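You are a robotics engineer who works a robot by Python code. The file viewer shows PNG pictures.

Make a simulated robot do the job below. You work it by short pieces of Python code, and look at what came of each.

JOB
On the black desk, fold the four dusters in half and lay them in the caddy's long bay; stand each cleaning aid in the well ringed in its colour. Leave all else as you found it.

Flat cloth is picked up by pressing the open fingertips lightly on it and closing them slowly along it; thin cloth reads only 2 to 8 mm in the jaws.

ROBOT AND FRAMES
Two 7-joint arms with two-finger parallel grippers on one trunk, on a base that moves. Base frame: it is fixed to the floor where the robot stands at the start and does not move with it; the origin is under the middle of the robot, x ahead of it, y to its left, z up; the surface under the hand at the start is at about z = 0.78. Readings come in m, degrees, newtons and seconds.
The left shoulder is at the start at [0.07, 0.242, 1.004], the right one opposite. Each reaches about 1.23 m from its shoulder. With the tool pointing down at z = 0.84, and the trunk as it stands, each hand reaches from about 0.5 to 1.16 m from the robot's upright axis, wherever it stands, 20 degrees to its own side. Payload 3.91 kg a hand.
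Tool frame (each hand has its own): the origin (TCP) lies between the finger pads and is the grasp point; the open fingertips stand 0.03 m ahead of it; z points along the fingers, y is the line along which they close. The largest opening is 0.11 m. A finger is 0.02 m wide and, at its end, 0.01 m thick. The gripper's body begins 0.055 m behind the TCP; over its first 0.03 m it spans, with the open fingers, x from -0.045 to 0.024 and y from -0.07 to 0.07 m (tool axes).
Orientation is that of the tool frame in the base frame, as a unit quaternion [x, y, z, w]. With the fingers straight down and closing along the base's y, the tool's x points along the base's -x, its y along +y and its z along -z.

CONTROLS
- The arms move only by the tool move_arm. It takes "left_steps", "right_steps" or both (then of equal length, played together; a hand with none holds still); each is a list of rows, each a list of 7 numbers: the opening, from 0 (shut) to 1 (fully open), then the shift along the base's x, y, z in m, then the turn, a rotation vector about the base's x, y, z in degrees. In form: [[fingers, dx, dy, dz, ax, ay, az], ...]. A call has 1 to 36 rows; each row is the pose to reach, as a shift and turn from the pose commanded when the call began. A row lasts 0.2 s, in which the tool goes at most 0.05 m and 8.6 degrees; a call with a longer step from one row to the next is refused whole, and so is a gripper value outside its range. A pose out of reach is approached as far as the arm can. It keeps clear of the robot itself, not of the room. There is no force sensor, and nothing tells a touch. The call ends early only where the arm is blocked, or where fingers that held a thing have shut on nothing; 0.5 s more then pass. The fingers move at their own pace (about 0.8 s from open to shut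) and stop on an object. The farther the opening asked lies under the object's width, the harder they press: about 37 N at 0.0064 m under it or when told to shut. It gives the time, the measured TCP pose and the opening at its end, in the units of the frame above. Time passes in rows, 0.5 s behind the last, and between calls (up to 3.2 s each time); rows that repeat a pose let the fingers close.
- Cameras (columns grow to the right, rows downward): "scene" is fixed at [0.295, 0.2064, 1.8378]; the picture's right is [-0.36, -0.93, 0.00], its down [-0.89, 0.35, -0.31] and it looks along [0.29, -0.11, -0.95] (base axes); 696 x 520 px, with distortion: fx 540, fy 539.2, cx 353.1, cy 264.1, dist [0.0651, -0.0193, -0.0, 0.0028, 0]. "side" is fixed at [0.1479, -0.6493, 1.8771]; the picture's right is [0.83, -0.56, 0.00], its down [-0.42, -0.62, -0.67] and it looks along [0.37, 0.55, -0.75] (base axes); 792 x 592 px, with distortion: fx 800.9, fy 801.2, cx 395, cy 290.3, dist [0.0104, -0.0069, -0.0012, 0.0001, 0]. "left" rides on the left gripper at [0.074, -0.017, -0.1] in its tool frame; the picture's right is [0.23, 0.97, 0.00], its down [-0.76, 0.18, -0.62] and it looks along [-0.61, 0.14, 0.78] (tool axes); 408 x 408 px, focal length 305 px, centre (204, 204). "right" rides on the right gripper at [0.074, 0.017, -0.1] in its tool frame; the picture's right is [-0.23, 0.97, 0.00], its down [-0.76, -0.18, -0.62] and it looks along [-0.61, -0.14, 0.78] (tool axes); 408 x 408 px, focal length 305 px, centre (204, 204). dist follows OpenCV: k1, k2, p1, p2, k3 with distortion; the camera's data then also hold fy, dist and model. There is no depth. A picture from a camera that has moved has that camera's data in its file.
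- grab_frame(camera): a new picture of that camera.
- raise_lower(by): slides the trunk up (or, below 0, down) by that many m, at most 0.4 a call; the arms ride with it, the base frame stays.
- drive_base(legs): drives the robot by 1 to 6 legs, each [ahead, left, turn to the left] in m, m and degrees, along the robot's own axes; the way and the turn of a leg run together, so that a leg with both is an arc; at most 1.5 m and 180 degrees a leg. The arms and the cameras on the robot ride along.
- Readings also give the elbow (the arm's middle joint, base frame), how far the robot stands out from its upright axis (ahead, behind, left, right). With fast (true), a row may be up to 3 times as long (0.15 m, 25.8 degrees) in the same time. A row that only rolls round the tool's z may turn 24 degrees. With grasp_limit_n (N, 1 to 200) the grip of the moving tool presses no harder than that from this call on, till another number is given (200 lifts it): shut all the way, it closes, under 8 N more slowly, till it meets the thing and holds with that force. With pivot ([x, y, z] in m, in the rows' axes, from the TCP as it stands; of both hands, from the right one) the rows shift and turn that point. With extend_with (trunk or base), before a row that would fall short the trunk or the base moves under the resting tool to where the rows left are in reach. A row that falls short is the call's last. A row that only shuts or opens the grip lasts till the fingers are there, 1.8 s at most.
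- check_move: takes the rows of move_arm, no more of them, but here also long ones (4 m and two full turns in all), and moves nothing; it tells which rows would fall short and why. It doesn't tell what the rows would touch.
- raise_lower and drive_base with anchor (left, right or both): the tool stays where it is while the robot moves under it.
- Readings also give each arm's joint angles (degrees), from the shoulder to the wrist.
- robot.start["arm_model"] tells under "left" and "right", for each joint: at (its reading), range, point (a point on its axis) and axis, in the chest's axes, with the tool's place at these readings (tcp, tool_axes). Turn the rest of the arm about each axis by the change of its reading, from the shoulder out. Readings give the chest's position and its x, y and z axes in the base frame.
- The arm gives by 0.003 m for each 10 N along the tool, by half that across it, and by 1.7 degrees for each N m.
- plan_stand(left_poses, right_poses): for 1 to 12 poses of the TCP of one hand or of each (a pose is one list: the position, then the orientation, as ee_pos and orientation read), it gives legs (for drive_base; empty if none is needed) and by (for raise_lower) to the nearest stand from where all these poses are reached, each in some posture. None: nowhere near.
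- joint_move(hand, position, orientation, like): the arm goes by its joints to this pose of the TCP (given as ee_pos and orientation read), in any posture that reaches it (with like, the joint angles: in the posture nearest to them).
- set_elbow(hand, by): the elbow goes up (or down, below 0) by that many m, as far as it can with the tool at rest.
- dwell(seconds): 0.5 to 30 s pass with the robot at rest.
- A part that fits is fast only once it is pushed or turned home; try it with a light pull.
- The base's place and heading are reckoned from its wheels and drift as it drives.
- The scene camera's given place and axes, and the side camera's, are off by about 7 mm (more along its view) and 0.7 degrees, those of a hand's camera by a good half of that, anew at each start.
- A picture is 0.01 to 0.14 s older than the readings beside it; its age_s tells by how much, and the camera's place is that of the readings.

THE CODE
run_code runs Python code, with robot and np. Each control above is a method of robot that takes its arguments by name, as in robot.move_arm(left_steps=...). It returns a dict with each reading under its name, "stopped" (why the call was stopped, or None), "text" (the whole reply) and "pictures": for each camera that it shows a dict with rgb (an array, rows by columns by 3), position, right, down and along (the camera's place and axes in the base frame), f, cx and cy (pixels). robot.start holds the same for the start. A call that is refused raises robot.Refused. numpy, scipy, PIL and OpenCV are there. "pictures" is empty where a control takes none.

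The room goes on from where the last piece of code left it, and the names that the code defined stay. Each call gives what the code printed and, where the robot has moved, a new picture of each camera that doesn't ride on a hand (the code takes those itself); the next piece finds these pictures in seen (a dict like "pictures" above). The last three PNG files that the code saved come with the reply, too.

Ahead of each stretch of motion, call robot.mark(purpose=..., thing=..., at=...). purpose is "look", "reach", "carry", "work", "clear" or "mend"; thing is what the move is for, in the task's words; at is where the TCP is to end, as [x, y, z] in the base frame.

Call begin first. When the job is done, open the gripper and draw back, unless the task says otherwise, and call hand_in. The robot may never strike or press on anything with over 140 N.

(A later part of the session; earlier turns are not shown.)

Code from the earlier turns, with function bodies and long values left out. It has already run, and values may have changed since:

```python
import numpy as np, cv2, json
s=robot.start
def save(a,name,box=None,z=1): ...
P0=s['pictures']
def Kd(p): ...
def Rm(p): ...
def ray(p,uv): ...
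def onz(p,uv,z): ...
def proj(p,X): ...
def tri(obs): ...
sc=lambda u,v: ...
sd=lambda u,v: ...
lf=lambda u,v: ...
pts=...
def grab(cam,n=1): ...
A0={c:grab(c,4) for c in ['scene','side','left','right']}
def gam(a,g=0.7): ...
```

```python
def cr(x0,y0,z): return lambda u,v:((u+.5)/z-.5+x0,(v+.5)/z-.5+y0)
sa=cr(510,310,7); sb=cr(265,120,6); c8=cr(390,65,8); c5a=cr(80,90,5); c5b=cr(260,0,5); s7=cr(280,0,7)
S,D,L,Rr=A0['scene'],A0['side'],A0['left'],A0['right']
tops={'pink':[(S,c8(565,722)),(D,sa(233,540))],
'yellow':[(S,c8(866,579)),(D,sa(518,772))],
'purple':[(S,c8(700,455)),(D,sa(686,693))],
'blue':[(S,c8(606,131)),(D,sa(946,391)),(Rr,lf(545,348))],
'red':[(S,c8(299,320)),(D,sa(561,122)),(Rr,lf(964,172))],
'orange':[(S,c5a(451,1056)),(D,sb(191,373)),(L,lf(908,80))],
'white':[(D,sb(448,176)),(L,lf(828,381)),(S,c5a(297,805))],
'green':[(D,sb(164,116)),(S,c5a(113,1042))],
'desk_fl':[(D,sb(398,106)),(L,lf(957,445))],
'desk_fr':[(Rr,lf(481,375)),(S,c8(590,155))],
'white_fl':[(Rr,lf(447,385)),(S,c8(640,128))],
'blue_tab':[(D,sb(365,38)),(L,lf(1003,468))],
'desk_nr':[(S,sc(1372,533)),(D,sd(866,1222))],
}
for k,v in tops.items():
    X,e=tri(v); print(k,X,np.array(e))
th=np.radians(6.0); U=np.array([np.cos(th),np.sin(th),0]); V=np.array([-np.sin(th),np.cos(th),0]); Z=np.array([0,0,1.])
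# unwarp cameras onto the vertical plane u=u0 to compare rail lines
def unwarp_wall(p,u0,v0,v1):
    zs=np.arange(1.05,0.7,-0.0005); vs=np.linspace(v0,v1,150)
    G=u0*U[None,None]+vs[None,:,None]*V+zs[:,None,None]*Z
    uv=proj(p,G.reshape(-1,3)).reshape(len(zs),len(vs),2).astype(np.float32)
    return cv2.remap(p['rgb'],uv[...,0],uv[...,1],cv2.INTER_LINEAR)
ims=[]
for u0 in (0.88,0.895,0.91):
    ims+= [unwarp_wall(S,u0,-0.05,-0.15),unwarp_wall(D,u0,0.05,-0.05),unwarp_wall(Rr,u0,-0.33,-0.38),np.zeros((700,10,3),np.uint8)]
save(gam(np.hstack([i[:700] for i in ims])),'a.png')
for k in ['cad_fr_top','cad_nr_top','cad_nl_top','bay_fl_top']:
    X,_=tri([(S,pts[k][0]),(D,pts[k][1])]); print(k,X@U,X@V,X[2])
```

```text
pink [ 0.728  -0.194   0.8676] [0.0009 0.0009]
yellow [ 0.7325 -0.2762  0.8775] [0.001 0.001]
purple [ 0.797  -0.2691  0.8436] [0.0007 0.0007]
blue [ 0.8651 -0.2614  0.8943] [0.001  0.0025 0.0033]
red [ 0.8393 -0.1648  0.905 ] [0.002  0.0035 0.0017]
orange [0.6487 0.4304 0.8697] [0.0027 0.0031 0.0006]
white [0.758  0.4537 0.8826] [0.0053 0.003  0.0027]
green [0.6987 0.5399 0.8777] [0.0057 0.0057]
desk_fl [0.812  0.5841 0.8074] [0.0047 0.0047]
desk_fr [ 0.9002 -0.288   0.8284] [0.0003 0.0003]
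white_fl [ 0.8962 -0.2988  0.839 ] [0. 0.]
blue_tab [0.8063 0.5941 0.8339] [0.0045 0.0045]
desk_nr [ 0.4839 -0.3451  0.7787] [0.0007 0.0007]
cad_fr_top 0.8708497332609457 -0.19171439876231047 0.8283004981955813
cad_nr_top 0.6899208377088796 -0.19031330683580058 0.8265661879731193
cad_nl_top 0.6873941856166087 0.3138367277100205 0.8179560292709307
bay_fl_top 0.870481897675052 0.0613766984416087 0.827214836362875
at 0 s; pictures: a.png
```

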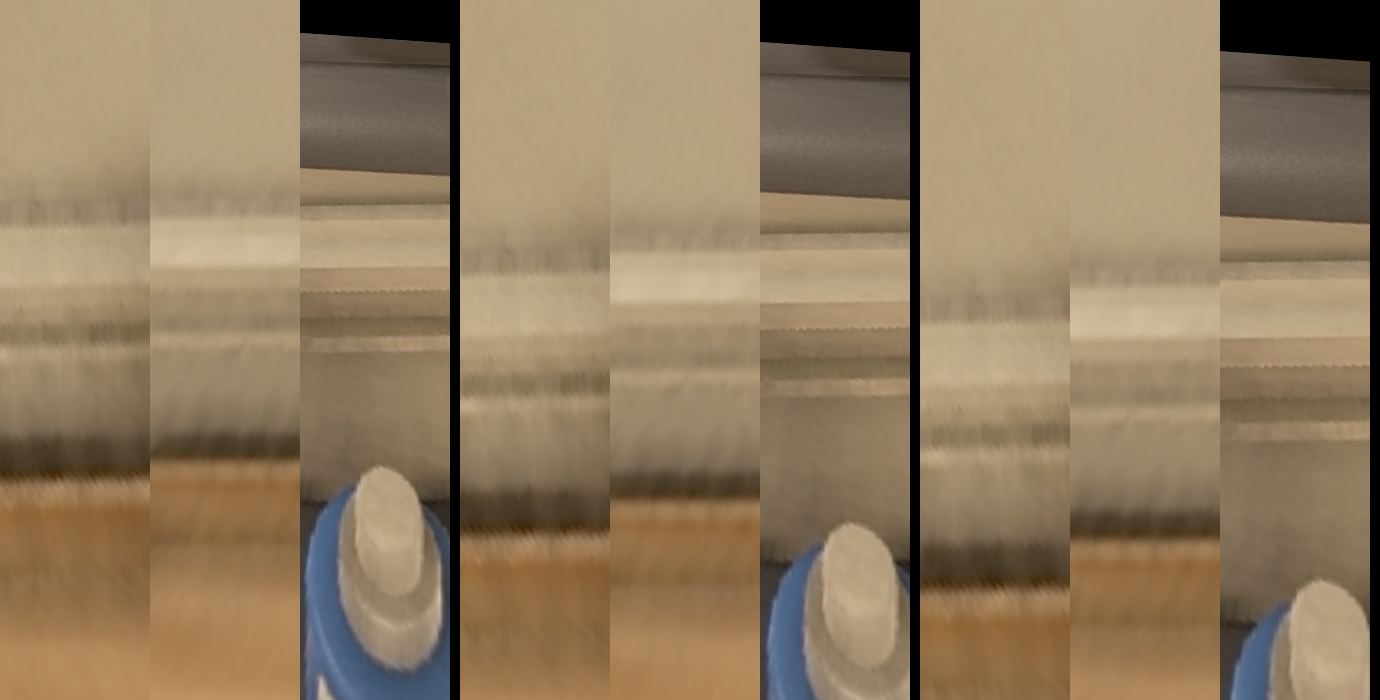

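```python
from scipy.spatial.transform import Rotation as Rot, Slerp
def uvz(X): X=np.array(X); return np.array([X@U,X@V,X[2]])
def W(u,v,z): return u*U+v*V+z*Z
dus={}
for c in 'YPGO':
    q=np.array([tri([(S,pts[c+'_'+k][0]),(D,pts[c+'_'+k][1])])[0] for k in('fl','fr','nr','nl')])
    dus[c]=q; print(c,[uvz(x) for x in q],uvz(q.mean(0)))
print('desk far',uvz(onz(Rr,lf(481,375),0.78)),uvz(onz(Rr,lf(1019,202),0.78)),uvz(onz(L,lf(957,445),0.78)),uvz(onz(D,sb(398,106),0.785)))
R0=Rot.from_quat([0,1,0,0])
def ori(yaw,lean=0,side=0):
    # yaw about z from default; lean>0: fingers point away from the robot (+u); side>0: fingers point to +v
    return Rot.from_rotvec(np.radians(side)*U)*Rot.from_rotvec(-np.radians(lean)*V)*Rot.from_euler('z',yaw,degrees=True)*R0
cmd={'left':[np.array(s['left_ee_pos']),Rot.from_quat(s['left_orientation']),1.0],'right':[np.array(s['right_ee_pos']),Rot.from_quat(s['right_orientation']),1.0]}
def row(h,p,R,g):
    return [float(g)]+[float(x) for x in (np.array(p)-cmd[h][0])]+[float(x) for x in np.degrees((R*cmd[h][1].inv()).as_rotvec())]
for c in 'GOPY':
    m=uvz(dus[c].mean(0))
    r=robot.check_move(left_steps=[row('left',W(m[0],m[1]+.084,z),ori(-84),.5) for z in(.93,.81)],right_steps=[row('right',W(m[0],m[1]-.084,z),ori(-84),.5) for z in(.93,.81)])
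    print(c,r['text'])
```

```text
Y [array([0.6641, 0.4924, 0.7883]), array([0.6603, 0.296 , 0.7892]), array([0.4638, 0.2999, 0.7872]), array([0.4666, 0.495 , 0.7881])] [0.5637 0.3958 0.7882]
P [array([0.6645, 0.2695, 0.7869]), array([0.6617, 0.0727, 0.7864]), array([0.4643, 0.0767, 0.7858]), array([0.4672, 0.2727, 0.7859])] [0.5644 0.1729 0.7862]
G [array([0.6658, 0.0459, 0.7864]), array([ 0.6622, -0.152 ,  0.7872]), array([ 0.4655, -0.1475,  0.7835]), array([0.4675, 0.0489, 0.7847])] [ 0.5653 -0.0512  0.7855]
O [array([ 0.6669, -0.1791,  0.785 ]), array([ 0.6635, -0.3772,  0.7852]), array([ 0.4659, -0.3729,  0.7839]), array([ 0.4681, -0.1753,  0.7857])] [ 0.5661 -0.2761  0.7849]
desk far [ 0.8895 -0.3912  0.78  ] [ 0.8881 -0.1754  0.78  ] [0.8799 0.5192 0.78  ] [0.8897 0.5186 0.785 ]
G every row is in reach
O every row is in reach
P every row is in reach
Y every row is in reach
at 0 s; pictures: scene, side
```

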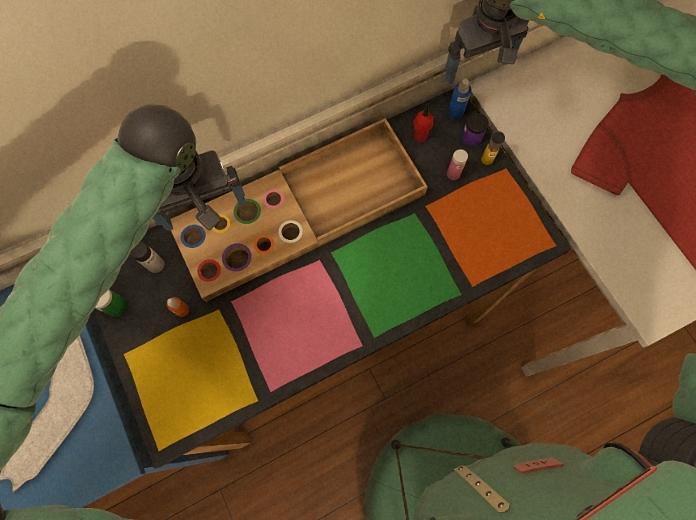

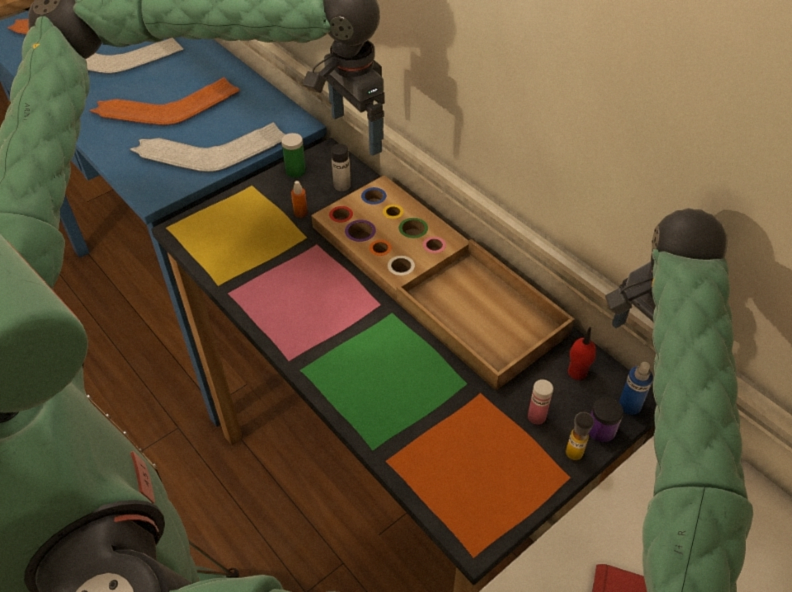

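```python
from scipy.interpolate import PchipInterpolator, CubicSpline
last={'r':s}; SHOTS=[]
def shot(cam,tag,n=3):
    p=grab(cam,n); p['cam']=cam; p['tag']=tag
    if cam in('left','right'):
        p['tcp']=np.array(last['r'][cam+'_ee_pos']); p['q']=np.array(last['r'][cam+'_orientation']); p['w']=last['r'][cam+'_width']
    SHOTS.append(p); return p
for c in A0:
    p=A0[c]; p['cam']=c; p['tag']='start'
    if c in('left','right'): p['tcp']=np.array(s[c+'_ee_pos']); p['q']=np.array(s[c+'_orientation']); p['w']=s[c+'_width']
    SHOTS.append(p)
def plan(paths,vmax=0.04,wmax=7.5,nmin=1,ease=True):
    """paths: hand -> list of (pos,Rot,grip) waypoints (same count for each hand). Gives smooth absolute poses."""
    hs=list(paths); full={h:[tuple(cmd[h])]+list(paths[h]) for h in hs}
    n=len(full[hs[0]]); t=[0.]
    for i in range(1,n):
        d=max(max(np.linalg.norm(full[h][i][0]-full[h][i-1][0])/vmax,np.degrees((full[h][i][1]*full[h][i-1][1].inv()).magnitude())/wmax) for h in hs)
        t.append(t[-1]+max(d,0.3))
    t=np.array(t); f={}
    for h in hs:
        Rz=full[h][0][1]
        f[h]=PchipInterpolator(t,np.array([np.r_[w[0],(w[1]*Rz.inv()).as_rotvec(),w[2]] for w in full[h]]))
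    N=max(nmin,int(np.ceil(t[-1])))
    while True:
        x=np.arange(N+1)/N
        if ease and N>3:
            vv=np.minimum(1,np.minimum(np.arange(N)+1,N-np.arange(N))/2.5); x=np.r_[0,np.cumsum(vv)]/vv.sum()
        out={};ok=True
        for h in hs:
            Y=f[h](x*t[-1]); Rs=Rot.from_rotvec(Y[:,3:6])*full[h][0][1]
            if np.linalg.norm(np.diff(Y[:,:3],axis=0),axis=1).max()>min(0.049,vmax*1.2) or np.degrees((Rs[1:]*Rs[:-1].inv()).magnitude()).max()>min(8.4,wmax*1.2): ok=False
            out[h]=[(Y[i,:3],Rs[i],float(np.clip(Y[i,6],0,1))) for i in range(1,N+1)]
        if ok: return out
        N+=1
def report(r):
    for h in('left','right'):
        p=np.array(r[h+'_ee_pos']); e=np.degrees((Rot.from_quat(r[h+'_orientation'])*cmd[h][1].inv()).as_rotvec())
        print(h,'uvz',uvz(p),'err mm',np.round(1000*(uvz(p)-uvz(cmd[h][0])),1),'rot err',np.round(e,1),'w',r[h+'_width'],'q',r[h+'_joint angles'],'elb',r[h+'_elbow'])
    print('t',r['time_s'],'stopped',r['stopped'],'chest',r['chest position'],'base',r['robot x, y, heading'])
def check(pl):
    hs=list(pl); N=len(pl[hs[0]]); idx=np.unique(np.round(np.linspace(0,N-1,min(N,36))).astype(int))
    return robot.check_move(**{h+'_steps':[row(h,*pl[h][i]) for i in idx] for h in hs})['text']
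def run(pl,quiet=False,**kw):
    hs=list(pl); N=len(pl[hs[0]])
    for a in range(0,N,36):
        r=robot.move_arm(**{h+'_steps':[row(h,*w) for w in pl[h][a:a+36]] for h in hs},**kw)
        last['r']=r
        for h in hs: cmd[h]=list(pl[h][a:a+36][-1])
        if r['stopped']:
            print('STOPPED',r['text']); report(r); raise RuntimeError('stopped')
    if not quiet: report(r)
    return r
YAW=-84.8
mG=uvz(dus['G'].mean(0)); HS=0.084
def ends(m,z,du=0,hs=None):
    hs=hs or HS
    return W(m[0]+du+0.0012,m[1]+hs,z),W(m[0]+du-0.0012,m[1]-hs,z)
a,b=ends(mG,0.93)
pl=plan({'left':[(a,ori(YAW),0.5)],'right':[(b,ori(YAW),0.5)]})
print(len(pl['left']),check(pl))
robot.mark(purpose='reach',thing='green duster',at=[float(x) for x in ends(mG,0.81)[1]])
r=run(pl); print(r['text']); print(r['pictures'].keys())
l=shot('left','G_hover'); rr=shot('right','G_hover')
save(gam(l['rgb']),'a.png',None,2.5); save(gam(rr['rgb']),'b.png',None,2.5)
```

```text
12 every row is in reach
left uvz [0.5652 0.0325 0.9314] err mm [-1.3 -0.3  1.4] rot err [-0.2 -0.1  0.2] w 0.0541 q [110.5, 43.1, -96.7, 129.0, 105.6, -86.3, -0.1] elb [0.465, 0.585, 1.147]
right uvz [ 0.5628 -0.1354  0.9317] err mm [-1.2 -0.2  1.7] rot err [-0.1 -0.1  0.1] w 0.0541 q [109.9, 40.9, -96.5, 126.6, -74.7, 86.6, -10.9] elb [0.479, -0.569, 1.148]
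t 4.0 stopped None chest [0.0089, 0.0001, 1.0036] base [-0.0, -0.0009, 0.0]
time_s: 4.0
left_ee_pos: [0.5587, 0.0914, 0.9314]
left_orientation: [0.673, 0.74, -0.001, 0.002]
left_width: 0.0541
left_joint angles: [110.5, 43.1, -96.7, 129.0, 105.6, -86.3, -0.1]
left_elbow: [0.465, 0.585, 1.147]
right_ee_pos: [0.5739, -0.0758, 0.9317]
right_orientation: [0.674, 0.739, 0.0, 0.001]
right_width: 0.0541
right_joint angles: [109.9, 40.9, -96.5, 126.6, -74.7, 86.6, -10.9]
right_elbow: [0.479, -0.569, 1.148]
left joints allow a turn about the tool's z of: [170.0, -200.0]
right joints allow a turn about the tool's z of: [210.0, -160.0]
trunk travel left (down, up): [-0.449, 0.491]
robot x, y, heading: [-0.0, -0.0009, 0.0]
stands out: [0.63, 0.27, 0.67, 0.65]
chest position: [0.0089, 0.0001, 1.0036]
chest axes: [[1.0, 0.0, -0.0089], [0.0, 1.0, -0.0001], [0.0089, 0.0001, 1.0]]
dict_keys([])
at 4 s; pictures: scene, side, a.png, b.png
```

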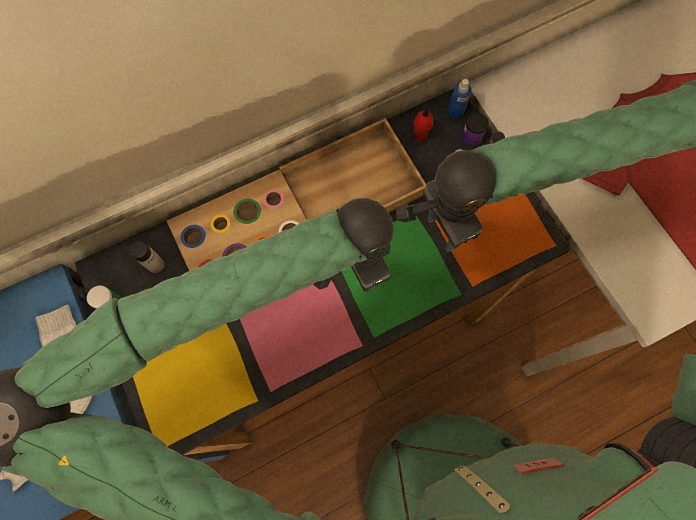

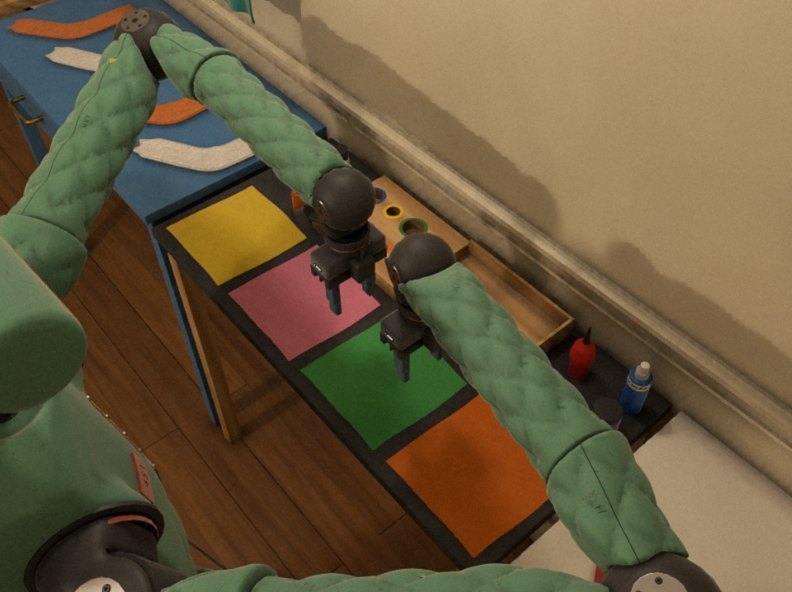

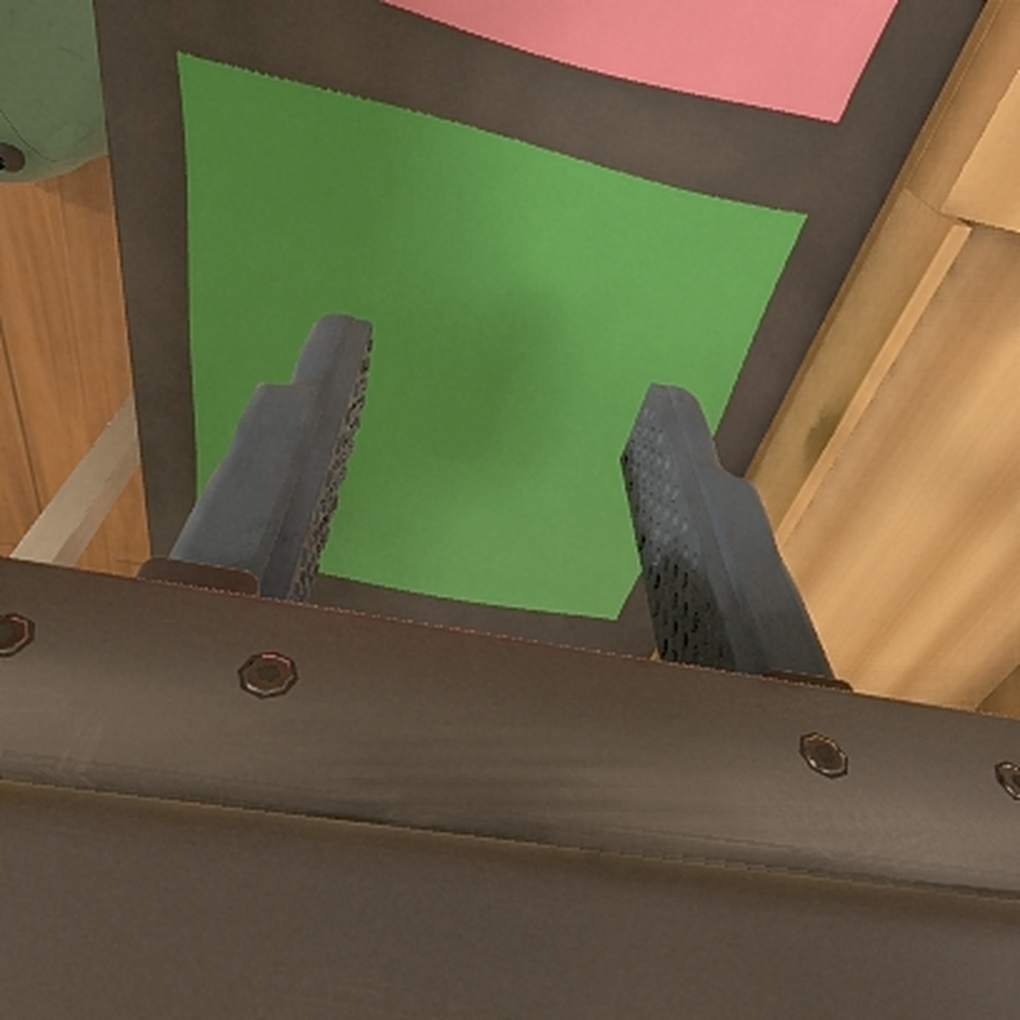

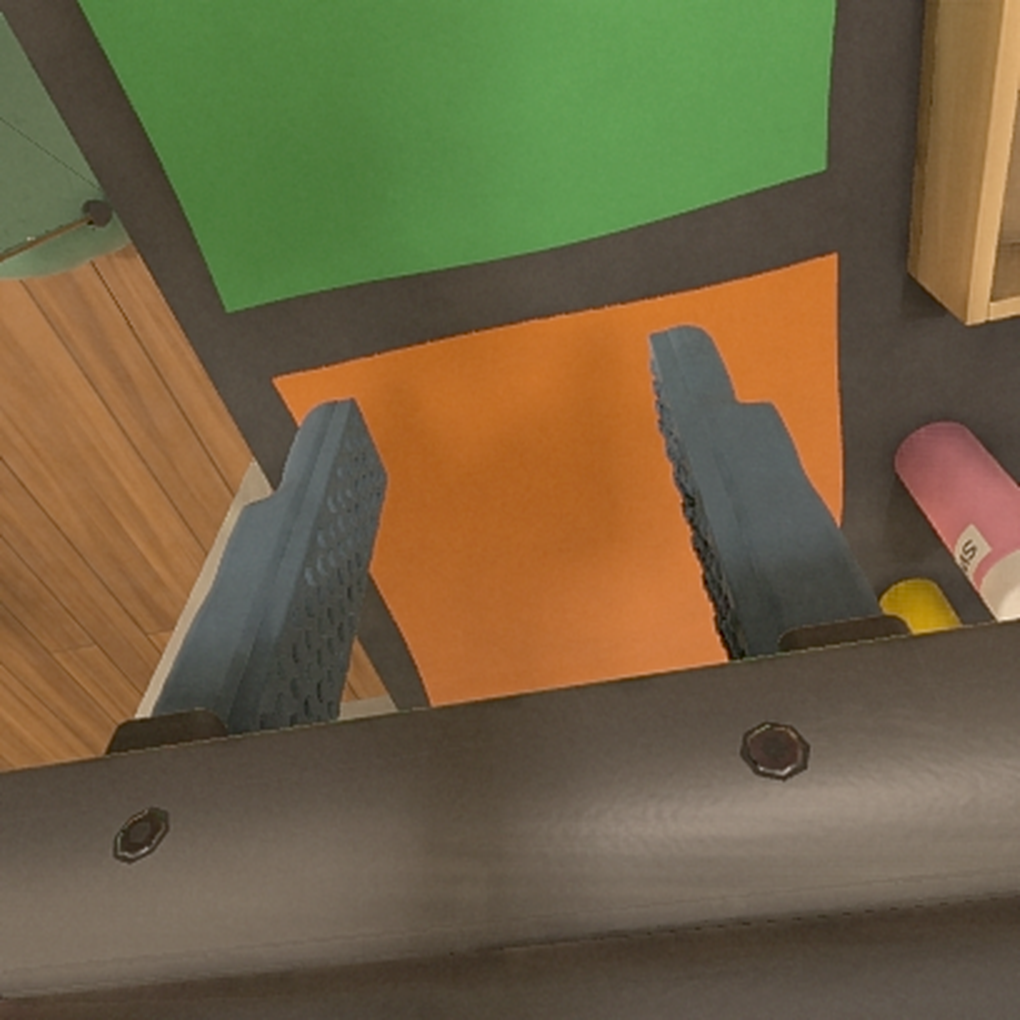

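```python
from scipy.optimize import least_squares
iS,iD,iL0,iR0,iL1,iR1=0,1,2,3,4,5
OBS=[]  # (shot index, name, uv, sigma px)
for k,v in pts.items():
    OBS+= [(iS,k,v[0],0.5),(iD,k,v[1],0.5)]
    if len(v)>2: OBS.append((iL0,k,v[2],0.6))
idx={id(S):iS,id(D):iD,id(L):iL0,id(Rr):iR0}
for k in['pink','yellow','purple','blue','red','orange','white']:
    for p,uv in tops[k]: OBS.append((idx[id(p)],'t_'+k,uv,1.0))
OBS+=[(iL1,'G_nl',lf(177,51),.6),(iL1,'G_fl',lf(808,214),.6),(iL1,'G_fr',lf(617,620),.6),(iL1,'P_fr',lf(838,123),.6),
      (iR1,'G_nr',lf(227,313),.6),(iR1,'G_fr',lf(826,170),.6),(iR1,'O_nl',lf(272,379),.6),(iR1,'O_fl',lf(838,252),.6),(iR1,'cad_nr_top',lf(968,325),.8),(iR1,'cad_nr_bot',lf(908,272),1.5),
      (iL0,'cad_nl_top',lf(751,24),.8),(iL0,'cad_fl_top',lf(645,416),.8),(iD,'cad_fl_top',sb(708,331),.7)]
FING=[(iL0,1,-1,lf(220,290)),(iL0,1,1,lf(783,411)),(iL0,-1,1,lf(743,483)),(iL1,1,-1,lf(372,323)),(iL1,1,1,lf(652,383)),(iL1,-1,1,lf(621,458)),
      (iR0,1,-1,lf(219,428)),(iR0,-1,-1,lf(260,502)),(iR0,1,1,lf(811,298)),(iR1,1,-1,lf(354,399)),(iR1,-1,-1,lf(387,475)),(iR1,1,1,lf(650,334))]
CAMS=['scene','side','left','right']
def corr(p,x):
    R=Rm(p); q=dict(p); q['position']=np.array(p['position'])+R.T@x[:3]
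    R2=Rot.from_rotvec(x[3:6]).as_matrix()@R; q['right'],q['down'],q['along']=R2; return q
def BA(extra=None,verbose=True):
    names=sorted({o[1] for o in OBS}); X0=[]
    for n in names:
        ob=[(SHOTS[o[0]],o[2]) for o in OBS if o[1]==n]; X0.append(tri(ob)[0])
    ni={n:i for i,n in enumerate(names)}
    by={}
    for o in OBS: by.setdefault(o[0],[]).append(o)
    def res(x,split=False):
        C={c:x[6*i:6*i+6] for i,c in enumerate(CAMS)}; g=x[24:30]; X=x[30:].reshape(-1,3); r=[];det=[]
        cs={i:corr(SHOTS[i],C[SHOTS[i]['cam']]) for i in set(by)|{f[0] for f in FING}}
        for i,os_ in by.items():
            e=proj(cs[i],X[[ni[o[1]] for o in os_]])-np.array([o[2] for o in os_])
            r+=list((e/np.array([o[3] for o in os_])[:,None]).ravel()); det+=[(i,o[1],ee) for o,ee in zip(os_,e)]
        for i,sx,sy,uv in FING:
            p=SHOTS[i]; Rt=Rm(p).T@Rm(MOUNT[p['cam']]); 
            Xf=np.array(p['position'])+Rt@(np.array([sx*g[1],sy*(p['w']/2+g[3]),g[2]])-MOUNT[p['cam']]['position'])
            e=proj(cs[i],Xf)[0]-uv; r+=list(e/0.8); det.append((i,'fing',e))
        for c in CAMS:
            k=1 if c in('scene','side') else .55
            r+=list(C[c][:3]/(0.006*k))+list(C[c][3:]/np.radians(.55*k))
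        r+=[(g[1]-.01)/.001,(g[2]-.03)/.0007,g[3]/.0005,(g[0]-.783)/.01]
        for n in names:
            if n[:2] in('Y_','P_','G_','O_'): r.append((X[ni[n],2]-g[0])/.0005)
            if n[:2]=='w_': r.append((X[ni[n],2]-g[4])/.0002)
        r.append(g[5])
        if extra: r+=extra(g,X,ni)
        return det if split else np.array(r)
    x0=np.r_[np.zeros(24),.785,.01,.03,0,.817,0,np.ravel(X0)]
    o=least_squares(res,x0,x_scale=0.001,loss='soft_l1',f_scale=2)
    x=o.x; cov=np.linalg.inv(o.jac.T@o.jac); sd_=np.sqrt(np.diag(cov))
    global CAL,PT,GG
    CAL={c:x[6*i:6*i+6] for i,c in enumerate(CAMS)}; PT={n:x[30+3*i:33+3*i] for n,i in ni.items()}; GG=x[24:30]
    if verbose:
        for c in CAMS: print(c,np.round(CAL[c][:3]*1000,1),np.round(np.degrees(CAL[c][3:]),2))
        print('g',GG,sd_[24:30],'cost',o.cost,len(o.fun))
        print('large',[(i,n,np.round(e,1)) for i,n,e in res(x,True) if np.abs(e).max()>1.3])
        for n,i in ni.items(): print(n,uvz(PT[n]),np.round(1000*sd_[30+3*i:33+3*i],1))
MOUNT={}
for c in('left','right'):
    ms=[]
    for p in SHOTS:
        if p['cam']==c:
            Rt=Rot.from_quat(p['q']).as_matrix(); ms.append((Rt.T@(p['position']-p['tcp']),Rm(p)@Rt)); print(c,ms[-1][0],ms[-1][1].ravel())
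    M=np.mean([m[1] for m in ms],0); MOUNT[c]=dict(position=np.mean([m[0] for m in ms],0),right=M[0],down=M[1],along=M[2])
BA()
def C_(p,cam=None): return corr(p,CAL[cam or p['cam']])
```

```text
left [ 0.0737 -0.0172 -0.1   ] [ 0.2253  0.9743  0.0005 -0.762   0.1766 -0.623  -0.6071  0.14    0.7822]
left [ 0.0735 -0.0173 -0.1   ] [ 0.2242  0.9745 -0.0009 -0.7629  0.1749 -0.6224 -0.6064  0.1402  0.7827]
right [ 0.074   0.0176 -0.101 ] [-0.2298  0.9732  0.0006 -0.7615 -0.1793 -0.6229 -0.6061 -0.1436  0.7823]
right [ 0.0739  0.0168 -0.101 ] [-0.2294  0.9733 -0.0005 -0.7609 -0.1797 -0.6235 -0.607  -0.1427  0.7818]
scene [-1.5 -2.4 -2.4] [0.39 0.06 0.08]
side [ 1.9 -1.   1.4] [0.2  0.38 0.01]
left [ 1.1  0.8 -4.4] [ 0.25 -0.13  0.3 ]
right [ 0.3 -2.5  4.3] [-0.19 -0.   -0.25]
g [ 0.78    0.0093  0.03    0.0007  0.812  -0.    ] [0.0013 0.0002 0.0007 0.0003 0.0015 1.    ] cost 21.260467250996072 271
large [(5, 'cad_nr_bot', array([2.3, 1.6]))]
G_fl [0.662  0.0506 0.78  ] [0.6 0.6 1.4]
G_fr [ 0.6597 -0.1479  0.7801] [0.7 0.8 1.4]
G_nl [0.4628 0.053  0.7799] [0.5 0.6 1.4]
G_nr [ 0.4609 -0.1448  0.7801] [0.7 0.8 1.4]
O_fl [ 0.6637 -0.1752  0.78  ] [0.7 0.8 1.4]
O_fr [ 0.6606 -0.3739  0.78  ] [1.1 1.2 1.4]
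O_nl [ 0.4644 -0.1722  0.78  ] [0.7 0.9 1.4]
O_nr [ 0.462  -0.3703  0.78  ] [1.  1.2 1.4]
P_fl [0.6606 0.2757 0.78  ] [0.9 1.  1.4]
P_fr [0.6582 0.0777 0.78  ] [0.6 0.5 1.4]
P_nl [0.4623 0.2783 0.78  ] [0.9 1.  1.4]
P_nr [0.4598 0.0811 0.78  ] [0.8 0.9 1.4]
Y_fl [0.6603 0.501  0.78  ] [1.1 1.3 1.4]
Y_fr [0.6572 0.3032 0.7801] [0.9 1.  1.4]
Y_nl [0.4616 0.5035 0.78  ] [1.1 1.2 1.4]
Y_nr [0.459  0.3062 0.78  ] [0.9 1.  1.4]
bay_fl_top [0.8671 0.0667 0.821 ] [1.6 1.2 2.6]
cad_fl_top [0.8647 0.3214 0.8136] [2.5 2.3 4.1]
cad_fr_top [ 0.8678 -0.1873  0.8228] [1.5 1.1 2.3]
cad_nl_top [0.684  0.3205 0.8107] [0.8 1.  2.3]
cad_nr_bot [ 0.6875 -0.1886  0.7822] [1.1 1.  2.1]
cad_nr_top [ 0.6863 -0.1869  0.8224] [0.9 0.9 1.6]
t_blue [ 0.8317 -0.3473  0.8886] [1.8 0.7 3.4]
t_orange [0.6893 0.3682 0.8598] [1.  1.9 3.6]
t_pink [ 0.7007 -0.2654  0.8628] [2.1 1.6 3.4]
t_purple [ 0.7615 -0.3472  0.8386] [2.3 1.6 3.5]
t_red [ 0.8183 -0.2485  0.8971] [1.2 1.3 2.7]
t_white [0.8016 0.3791 0.8748] [2.1 2.6 4.4]
t_yellow [ 0.6968 -0.3478  0.8729] [2.1 1.6 3.2]
w_blue [0.811  0.2863 0.812 ] [0.9 0.8 1.5]
w_green [0.8114 0.1667 0.812 ] [0.9 0.7 1.5]
w_orange [0.7301 0.1664 0.8119] [0.7 0.6 1.5]
w_pink [0.8123 0.1066 0.8119] [0.9 0.7 1.5]
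w_purple [0.7292 0.2261 0.812 ] [0.8 0.7 1.5]
w_red [0.7293 0.2856 0.812 ] [0.8 0.7 1.5]
w_white [0.7306 0.1065 0.812 ] [0.7 0.7 1.5]
w_yel [0.8116 0.2263 0.812 ] [0.9 0.8 1.5]
at 4 s; pictures: none, as the robot has not moved
```

```python
def topview(p,z,u0,u1,v0,v1,res=0.0005,cam=None):
    us=np.arange(u1,u0,-res); vs=np.arange(v1,v0,-res)
    G=us[:,None,None]*U+vs[None,:,None]*V+z*Z
    q=C_(p,cam); uv=proj(q,G.reshape(-1,3)).reshape(len(us),len(vs),2).astype(np.float32)
    im=cv2.remap(p['rgb'],uv[...,0],uv[...,1],cv2.INTER_CUBIC)
    im[((G-q['position'])@q['along'])<0.02]=0
    return im
def bias(h): return np.array(last['r'][h+'_ee_pos'])-cmd[h][0]
BI={h:bias(h) for h in('left','right')}; print(BI)
def pinchpts(c,inl=0.015,inr=0.011):
    l=(uvz(PT[c+'_fl'])+uvz(PT[c+'_nl']))/2; r=(uvz(PT[c+'_fr'])+uvz(PT[c+'_nr']))/2
    return l[:2]-[0,inl], r[:2]+[0,inr]
pl_,pr_=pinchpts('G'); print(pl_,pr_)
def T(h,u,v,z): return W(u,v,z)-BI[h]
pl=plan({'left':[(T('left',*pl_,0.822),ori(YAW),.5)],'right':[(T('right',*pr_,0.822),ori(YAW),.5)]},vmax=0.03)
for z in(0.816,0.812,0.8095,0.808,0.808):
    pl['left'].append((T('left',*pl_,z),ori(YAW),.5)); pl['right'].append((T('right',*pr_,z),ori(YAW),.5))
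r=run(pl)
l=shot('left','G_down'); rr=shot('right','G_down')
save(np.hstack([gam(l['rgb']),gam(rr['rgb'])]),'a.png',None,2)
```

```text
{'left': array([-0.0012, -0.0005,  0.0014]), 'right': array([-0.0012, -0.0003,  0.0017])}
[0.5624 0.0368] [ 0.5603 -0.1354]
left uvz [0.5621 0.0367 0.8114] err mm [-1.5 -0.4  4.8] rot err [-0.2 -0.   0.2] w 0.0541 q [102.6, 43.1, -103.5, 131.1, 93.3, -80.3, 2.1] elb [0.482, 0.585, 1.087]
right uvz [ 0.5605 -0.1356  0.811 ] err mm [-1.  -0.5  4.7] rot err [-0.2 -0.1  0.1] w 0.0541 q [102.0, 40.4, -102.9, 128.4, -86.5, 80.6, -8.5] elb [0.498, -0.565, 1.087]
t 6.1 stopped None chest [0.0079, 0.0, 1.0034] base [-0.0, -0.0009, 0.0]
at 6 s; pictures: scene, side, a.png
```

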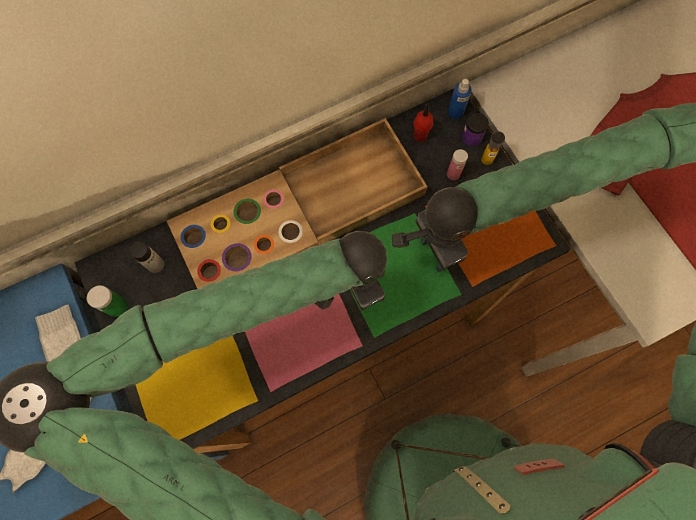

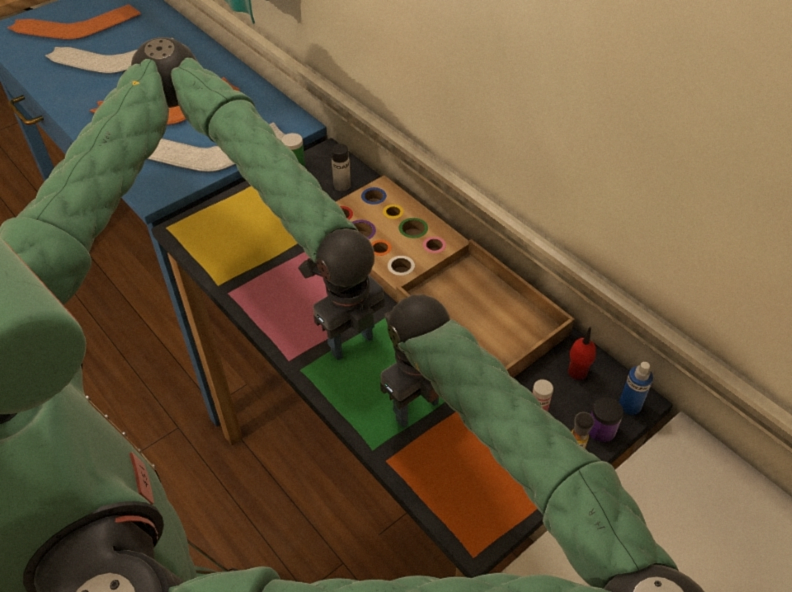

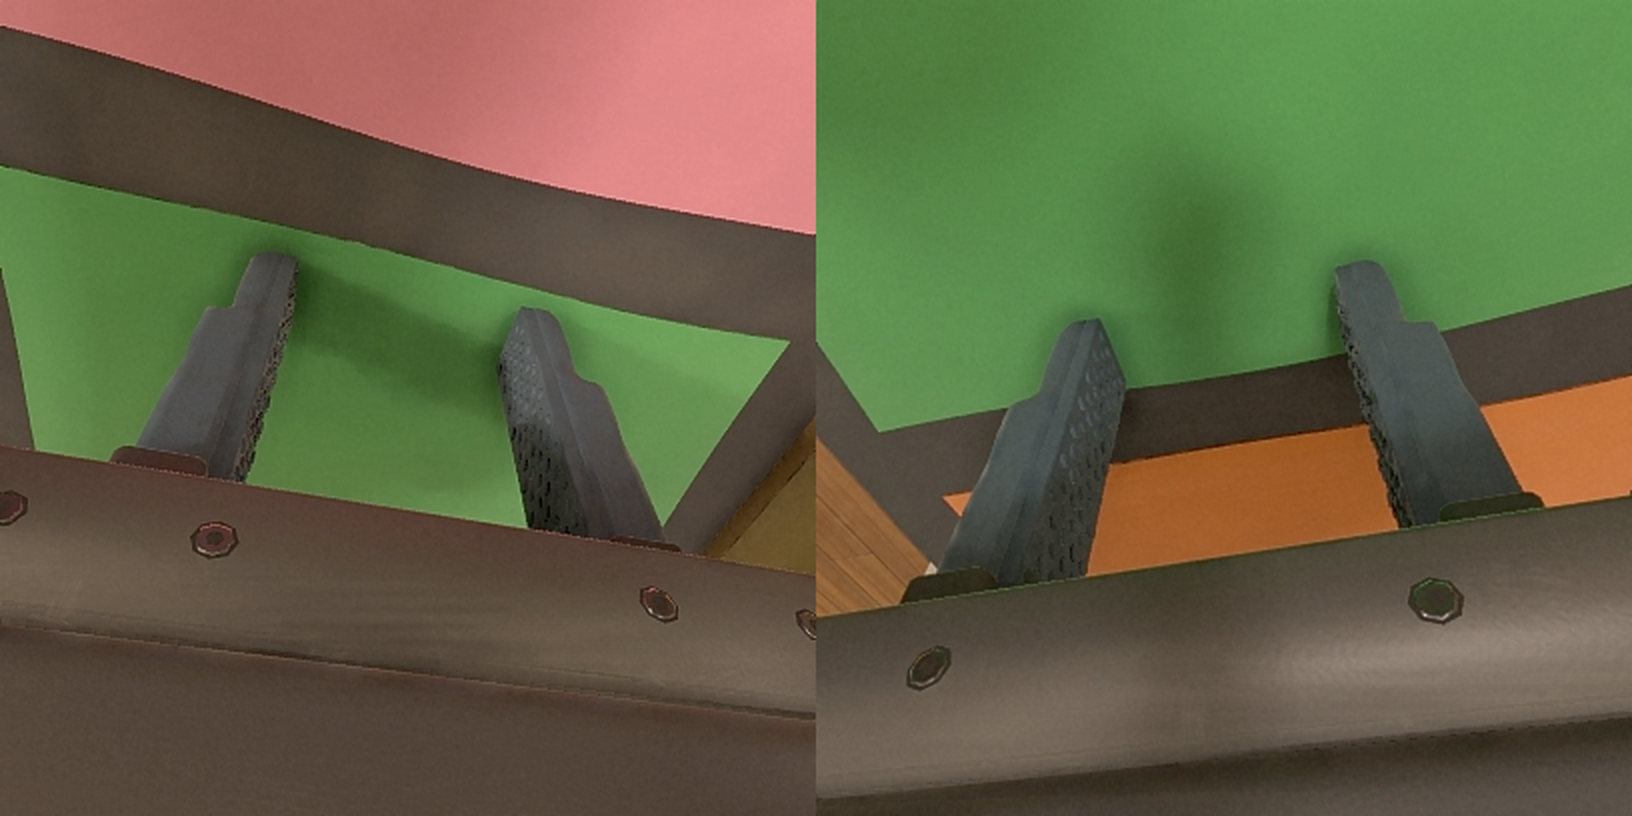

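```python
OBS+=[(6,'G_fl',((790+.5)/2-.5,(342+.5)/2-.5),.6),(7,'G_nr',((879-816+.5)/2-.5,(432+.5)/2-.5),.6),(7,'O_nl',((942-816+.5)/2-.5,(496+.5)/2-.5),.6)]
def closerows(gs,dz=None):
    return {h:[(cmd[h][0]+Z*(0 if dz is None else dz[i]),cmd[h][1],g) for i,g in enumerate(gs)] for h in('left','right')}
robot.mark(purpose='work',thing='green duster',at=[float(x) for x in last['r']['right_ee_pos']])
r=run(closerows([.44,.38,.32,.26,.20,.14,0,0],dz=[0,0,0,.0003,.0006,.001,.001,.001]))
l=shot('left','G_pinch'); rr=shot('right','G_pinch')
save(np.hstack([gam(l['rgb']),gam(rr['rgb'])]),'a.png',None,2)
```

```text
STOPPED time_s: 8.9
left_ee_pos: [0.5559, 0.0958, 0.8117]
left_orientation: [0.674, 0.738, -0.002, -0.001]
left_width: 0.0362
left_joint angles: [102.6, 43.2, -103.2, 131.1, 93.7, -80.4, 1.8]
left_elbow: [0.481, 0.586, 1.087]
right_ee_pos: [0.5712, -0.0758, 0.8113]
right_orientation: [0.674, 0.738, -0.001, 0.0]
right_width: 0.0362
right_joint angles: [102.0, 40.4, -102.7, 128.5, -86.2, 80.7, -8.4]
right_elbow: [0.497, -0.565, 1.086]
left joints allow a turn about the tool's z of: [170.0, -170.0]
right joints allow a turn about the tool's z of: [180.0, -160.0]
trunk travel left (down, up): [-0.449, 0.491]
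robot x, y, heading: [-0.0, -0.0009, 0.0]
stands out: [0.63, 0.27, 0.67, 0.65]
chest position: [0.009, 0.0001, 1.0027]
chest axes: [[1.0, -0.0001, -0.009], [0.0001, 1.0, -0.0001], [0.009, 0.0001, 1.0]]
stopped in row 3 (left hand): the held thing left the tool; the commanded pose is now the measured one
left uvz [0.5629 0.0372 0.8117] err mm [-0.8  0.   4.1] rot err [-0.1  0.2 -0. ] w 0.0362 q [102.6, 43.2, -103.2, 131.1, 93.7, -80.4, 1.8] elb [0.481, 0.586, 1.087]
right uvz [ 0.5601 -0.1351  0.8113] err mm [-1.4  0.1  4. ] rot err [-0.1  0.1 -0. ] w 0.0362 q [102.0, 40.4, -102.7, 128.5, -86.2, 80.7, -8.4] elb [0.497, -0.565, 1.086]
t 8.9 stopped stopped in row 3 (left hand): the held thing left the tool; the commanded pose is now the measured one chest [0.009, 0.0001, 1.0027] base [-0.0, -0.0009, 0.0]
Traceback (most recent call last):
  File "code11", line 6, in <module>
    r=run(closerows([.44,.38,.32,.26,.20,.14,0,0],dz=[0,0,0,.0003,.0006,.001,.001,.001]))
  File "code8", line 51, in run
    print('STOPPED',r['text']); report(r); raise RuntimeError('stopped')
                                           ^^^^^^^^^^^^^^^^^^^^^^^^^^^^^
RuntimeError: stopped
at 9 s; pictures: scene, side
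```

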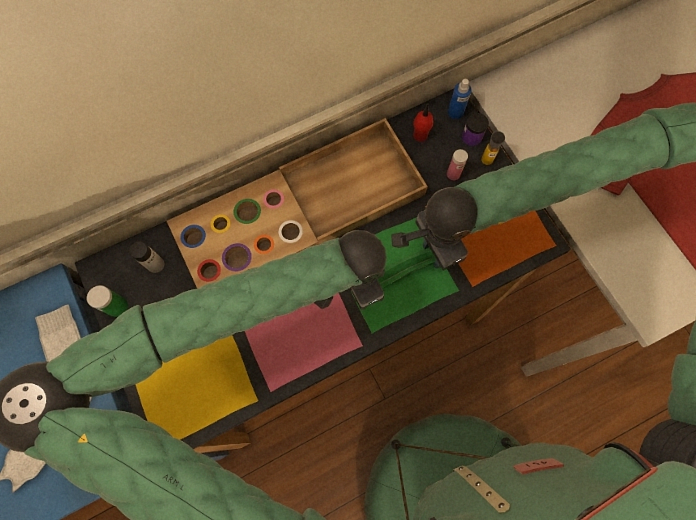

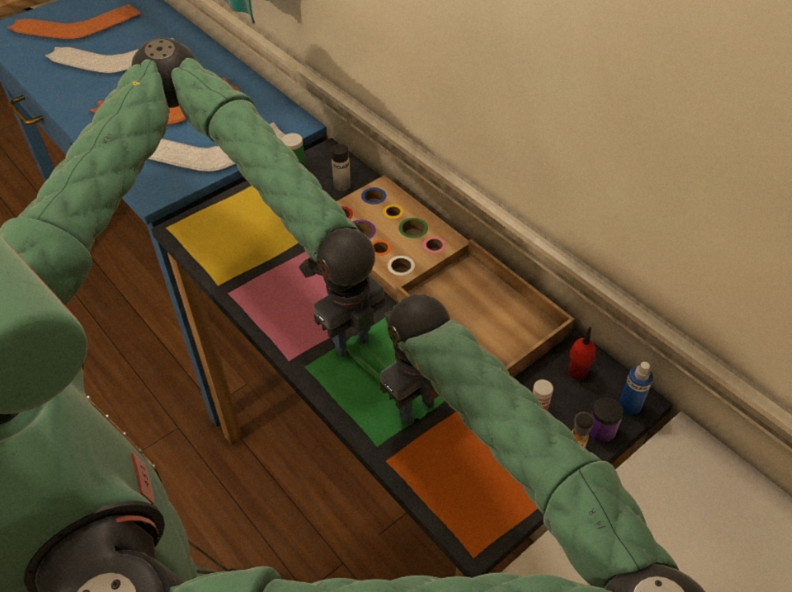

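```python
def resync():
    r=last['r']
    for h in('left','right'):
        cmd[h]=[np.array(r[h+'_ee_pos']),Rot.from_quat(r[h+'_orientation']),cmd[h][2]]
resync()
for h in cmd: cmd[h][2]=.32
l=shot('left','G_half'); rr=shot('right','G_half')
save(np.hstack([gam(l['rgb']),gam(rr['rgb'])]),'a.png',None,2)
```

```text
at 9 s; pictures: a.png
```

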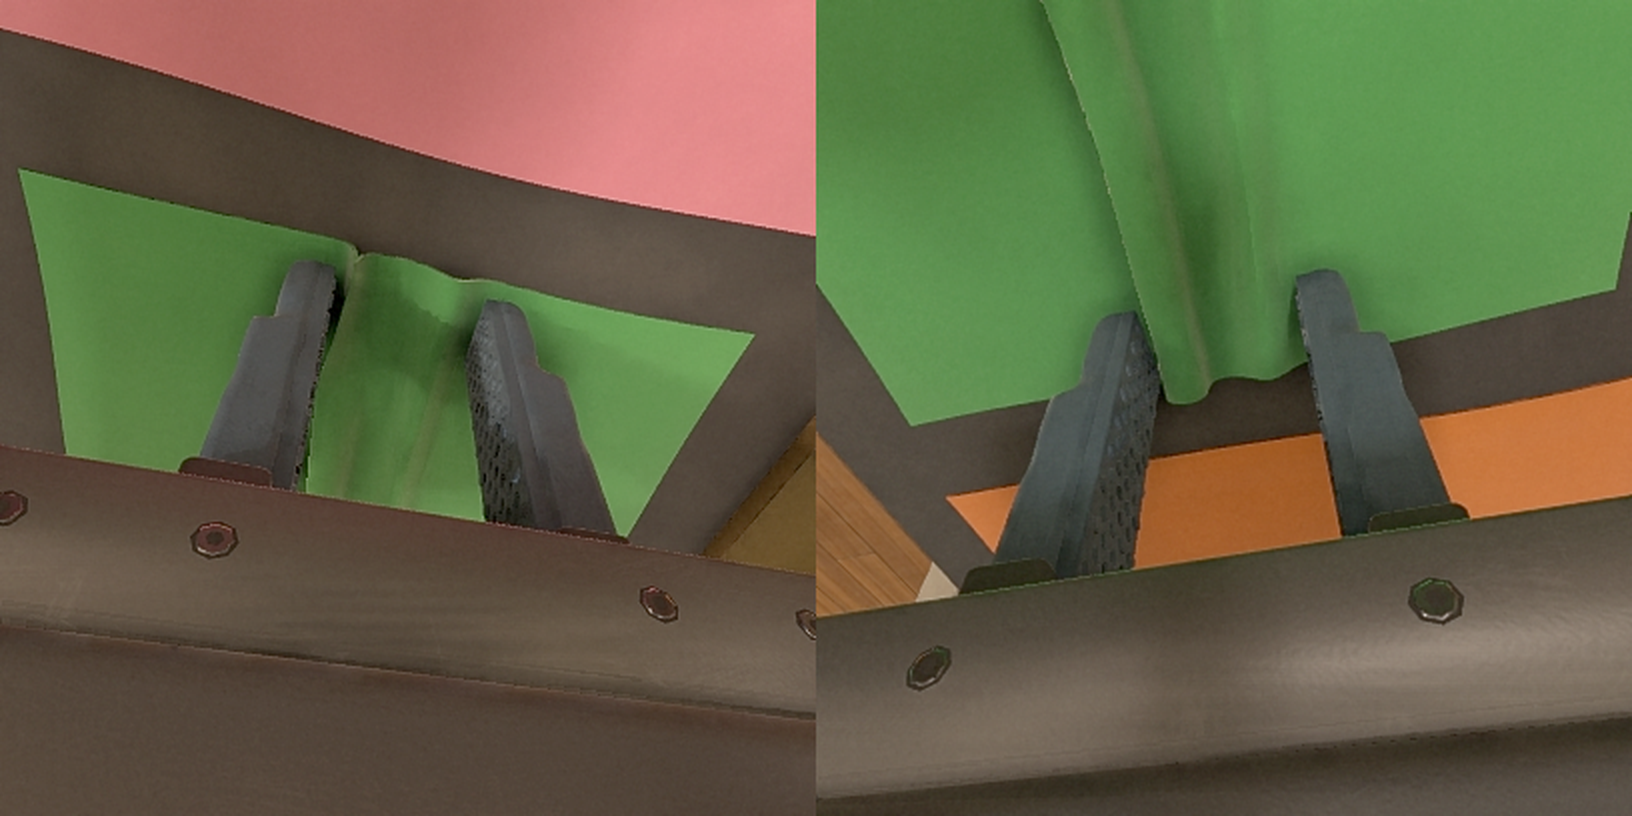

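```python
def run(pl,quiet=False,**kw):
    hs=list(pl); N=len(pl[hs[0]])
    for a in range(0,N,36):
        r=robot.move_arm(**{h+'_steps':[row(h,*w) for w in pl[h][a:a+36]] for h in hs},**kw)
        last['r']=r
        for h in hs: cmd[h]=list(pl[h][a:a+36][-1])
        if r['stopped']:
            print('STOPPED',r['stopped']); report(r)
            if 'measured one' in r['stopped']:
                for h in hs: cmd[h]=[np.array(r[h+'_ee_pos']),Rot.from_quat(r[h+'_orientation']),cmd[h][2]]
            return r
    if not quiet: report(r)
    return r
def both(tag,z=2,g=0.7):
    l=shot('left',tag); rr=shot('right',tag)
    save(np.hstack([gam(l['rgb'],g),gam(rr['rgb'],g)]),'a.png',None,z); return l,rr
r=run(closerows([.30,.24,.18,.12,0,0],dz=[-.002]*6))
both('G_pinch');
```

```text
left uvz [0.5627 0.0366 0.8115] err mm [-0.2 -0.6  1.8] rot err [ 0.1 -0.1 -0. ] w 0.0038 q [102.5, 43.0, -103.2, 131.1, 93.4, -80.5, 2.0] elb [0.482, 0.585, 1.086]
right uvz [ 0.5603 -0.135   0.8111] err mm [0.1 0.1 1.8] rot err [-0.2 -0.   0. ] w 0.0032 q [101.9, 40.4, -102.7, 128.4, -86.3, 80.7, -8.5] elb [0.498, -0.565, 1.086]
t 15.7 stopped None chest [0.0085, 0.0003, 1.0031] base [-0.0, -0.0009, 0.0]
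at 16 s; pictures: scene, side, a.png
```

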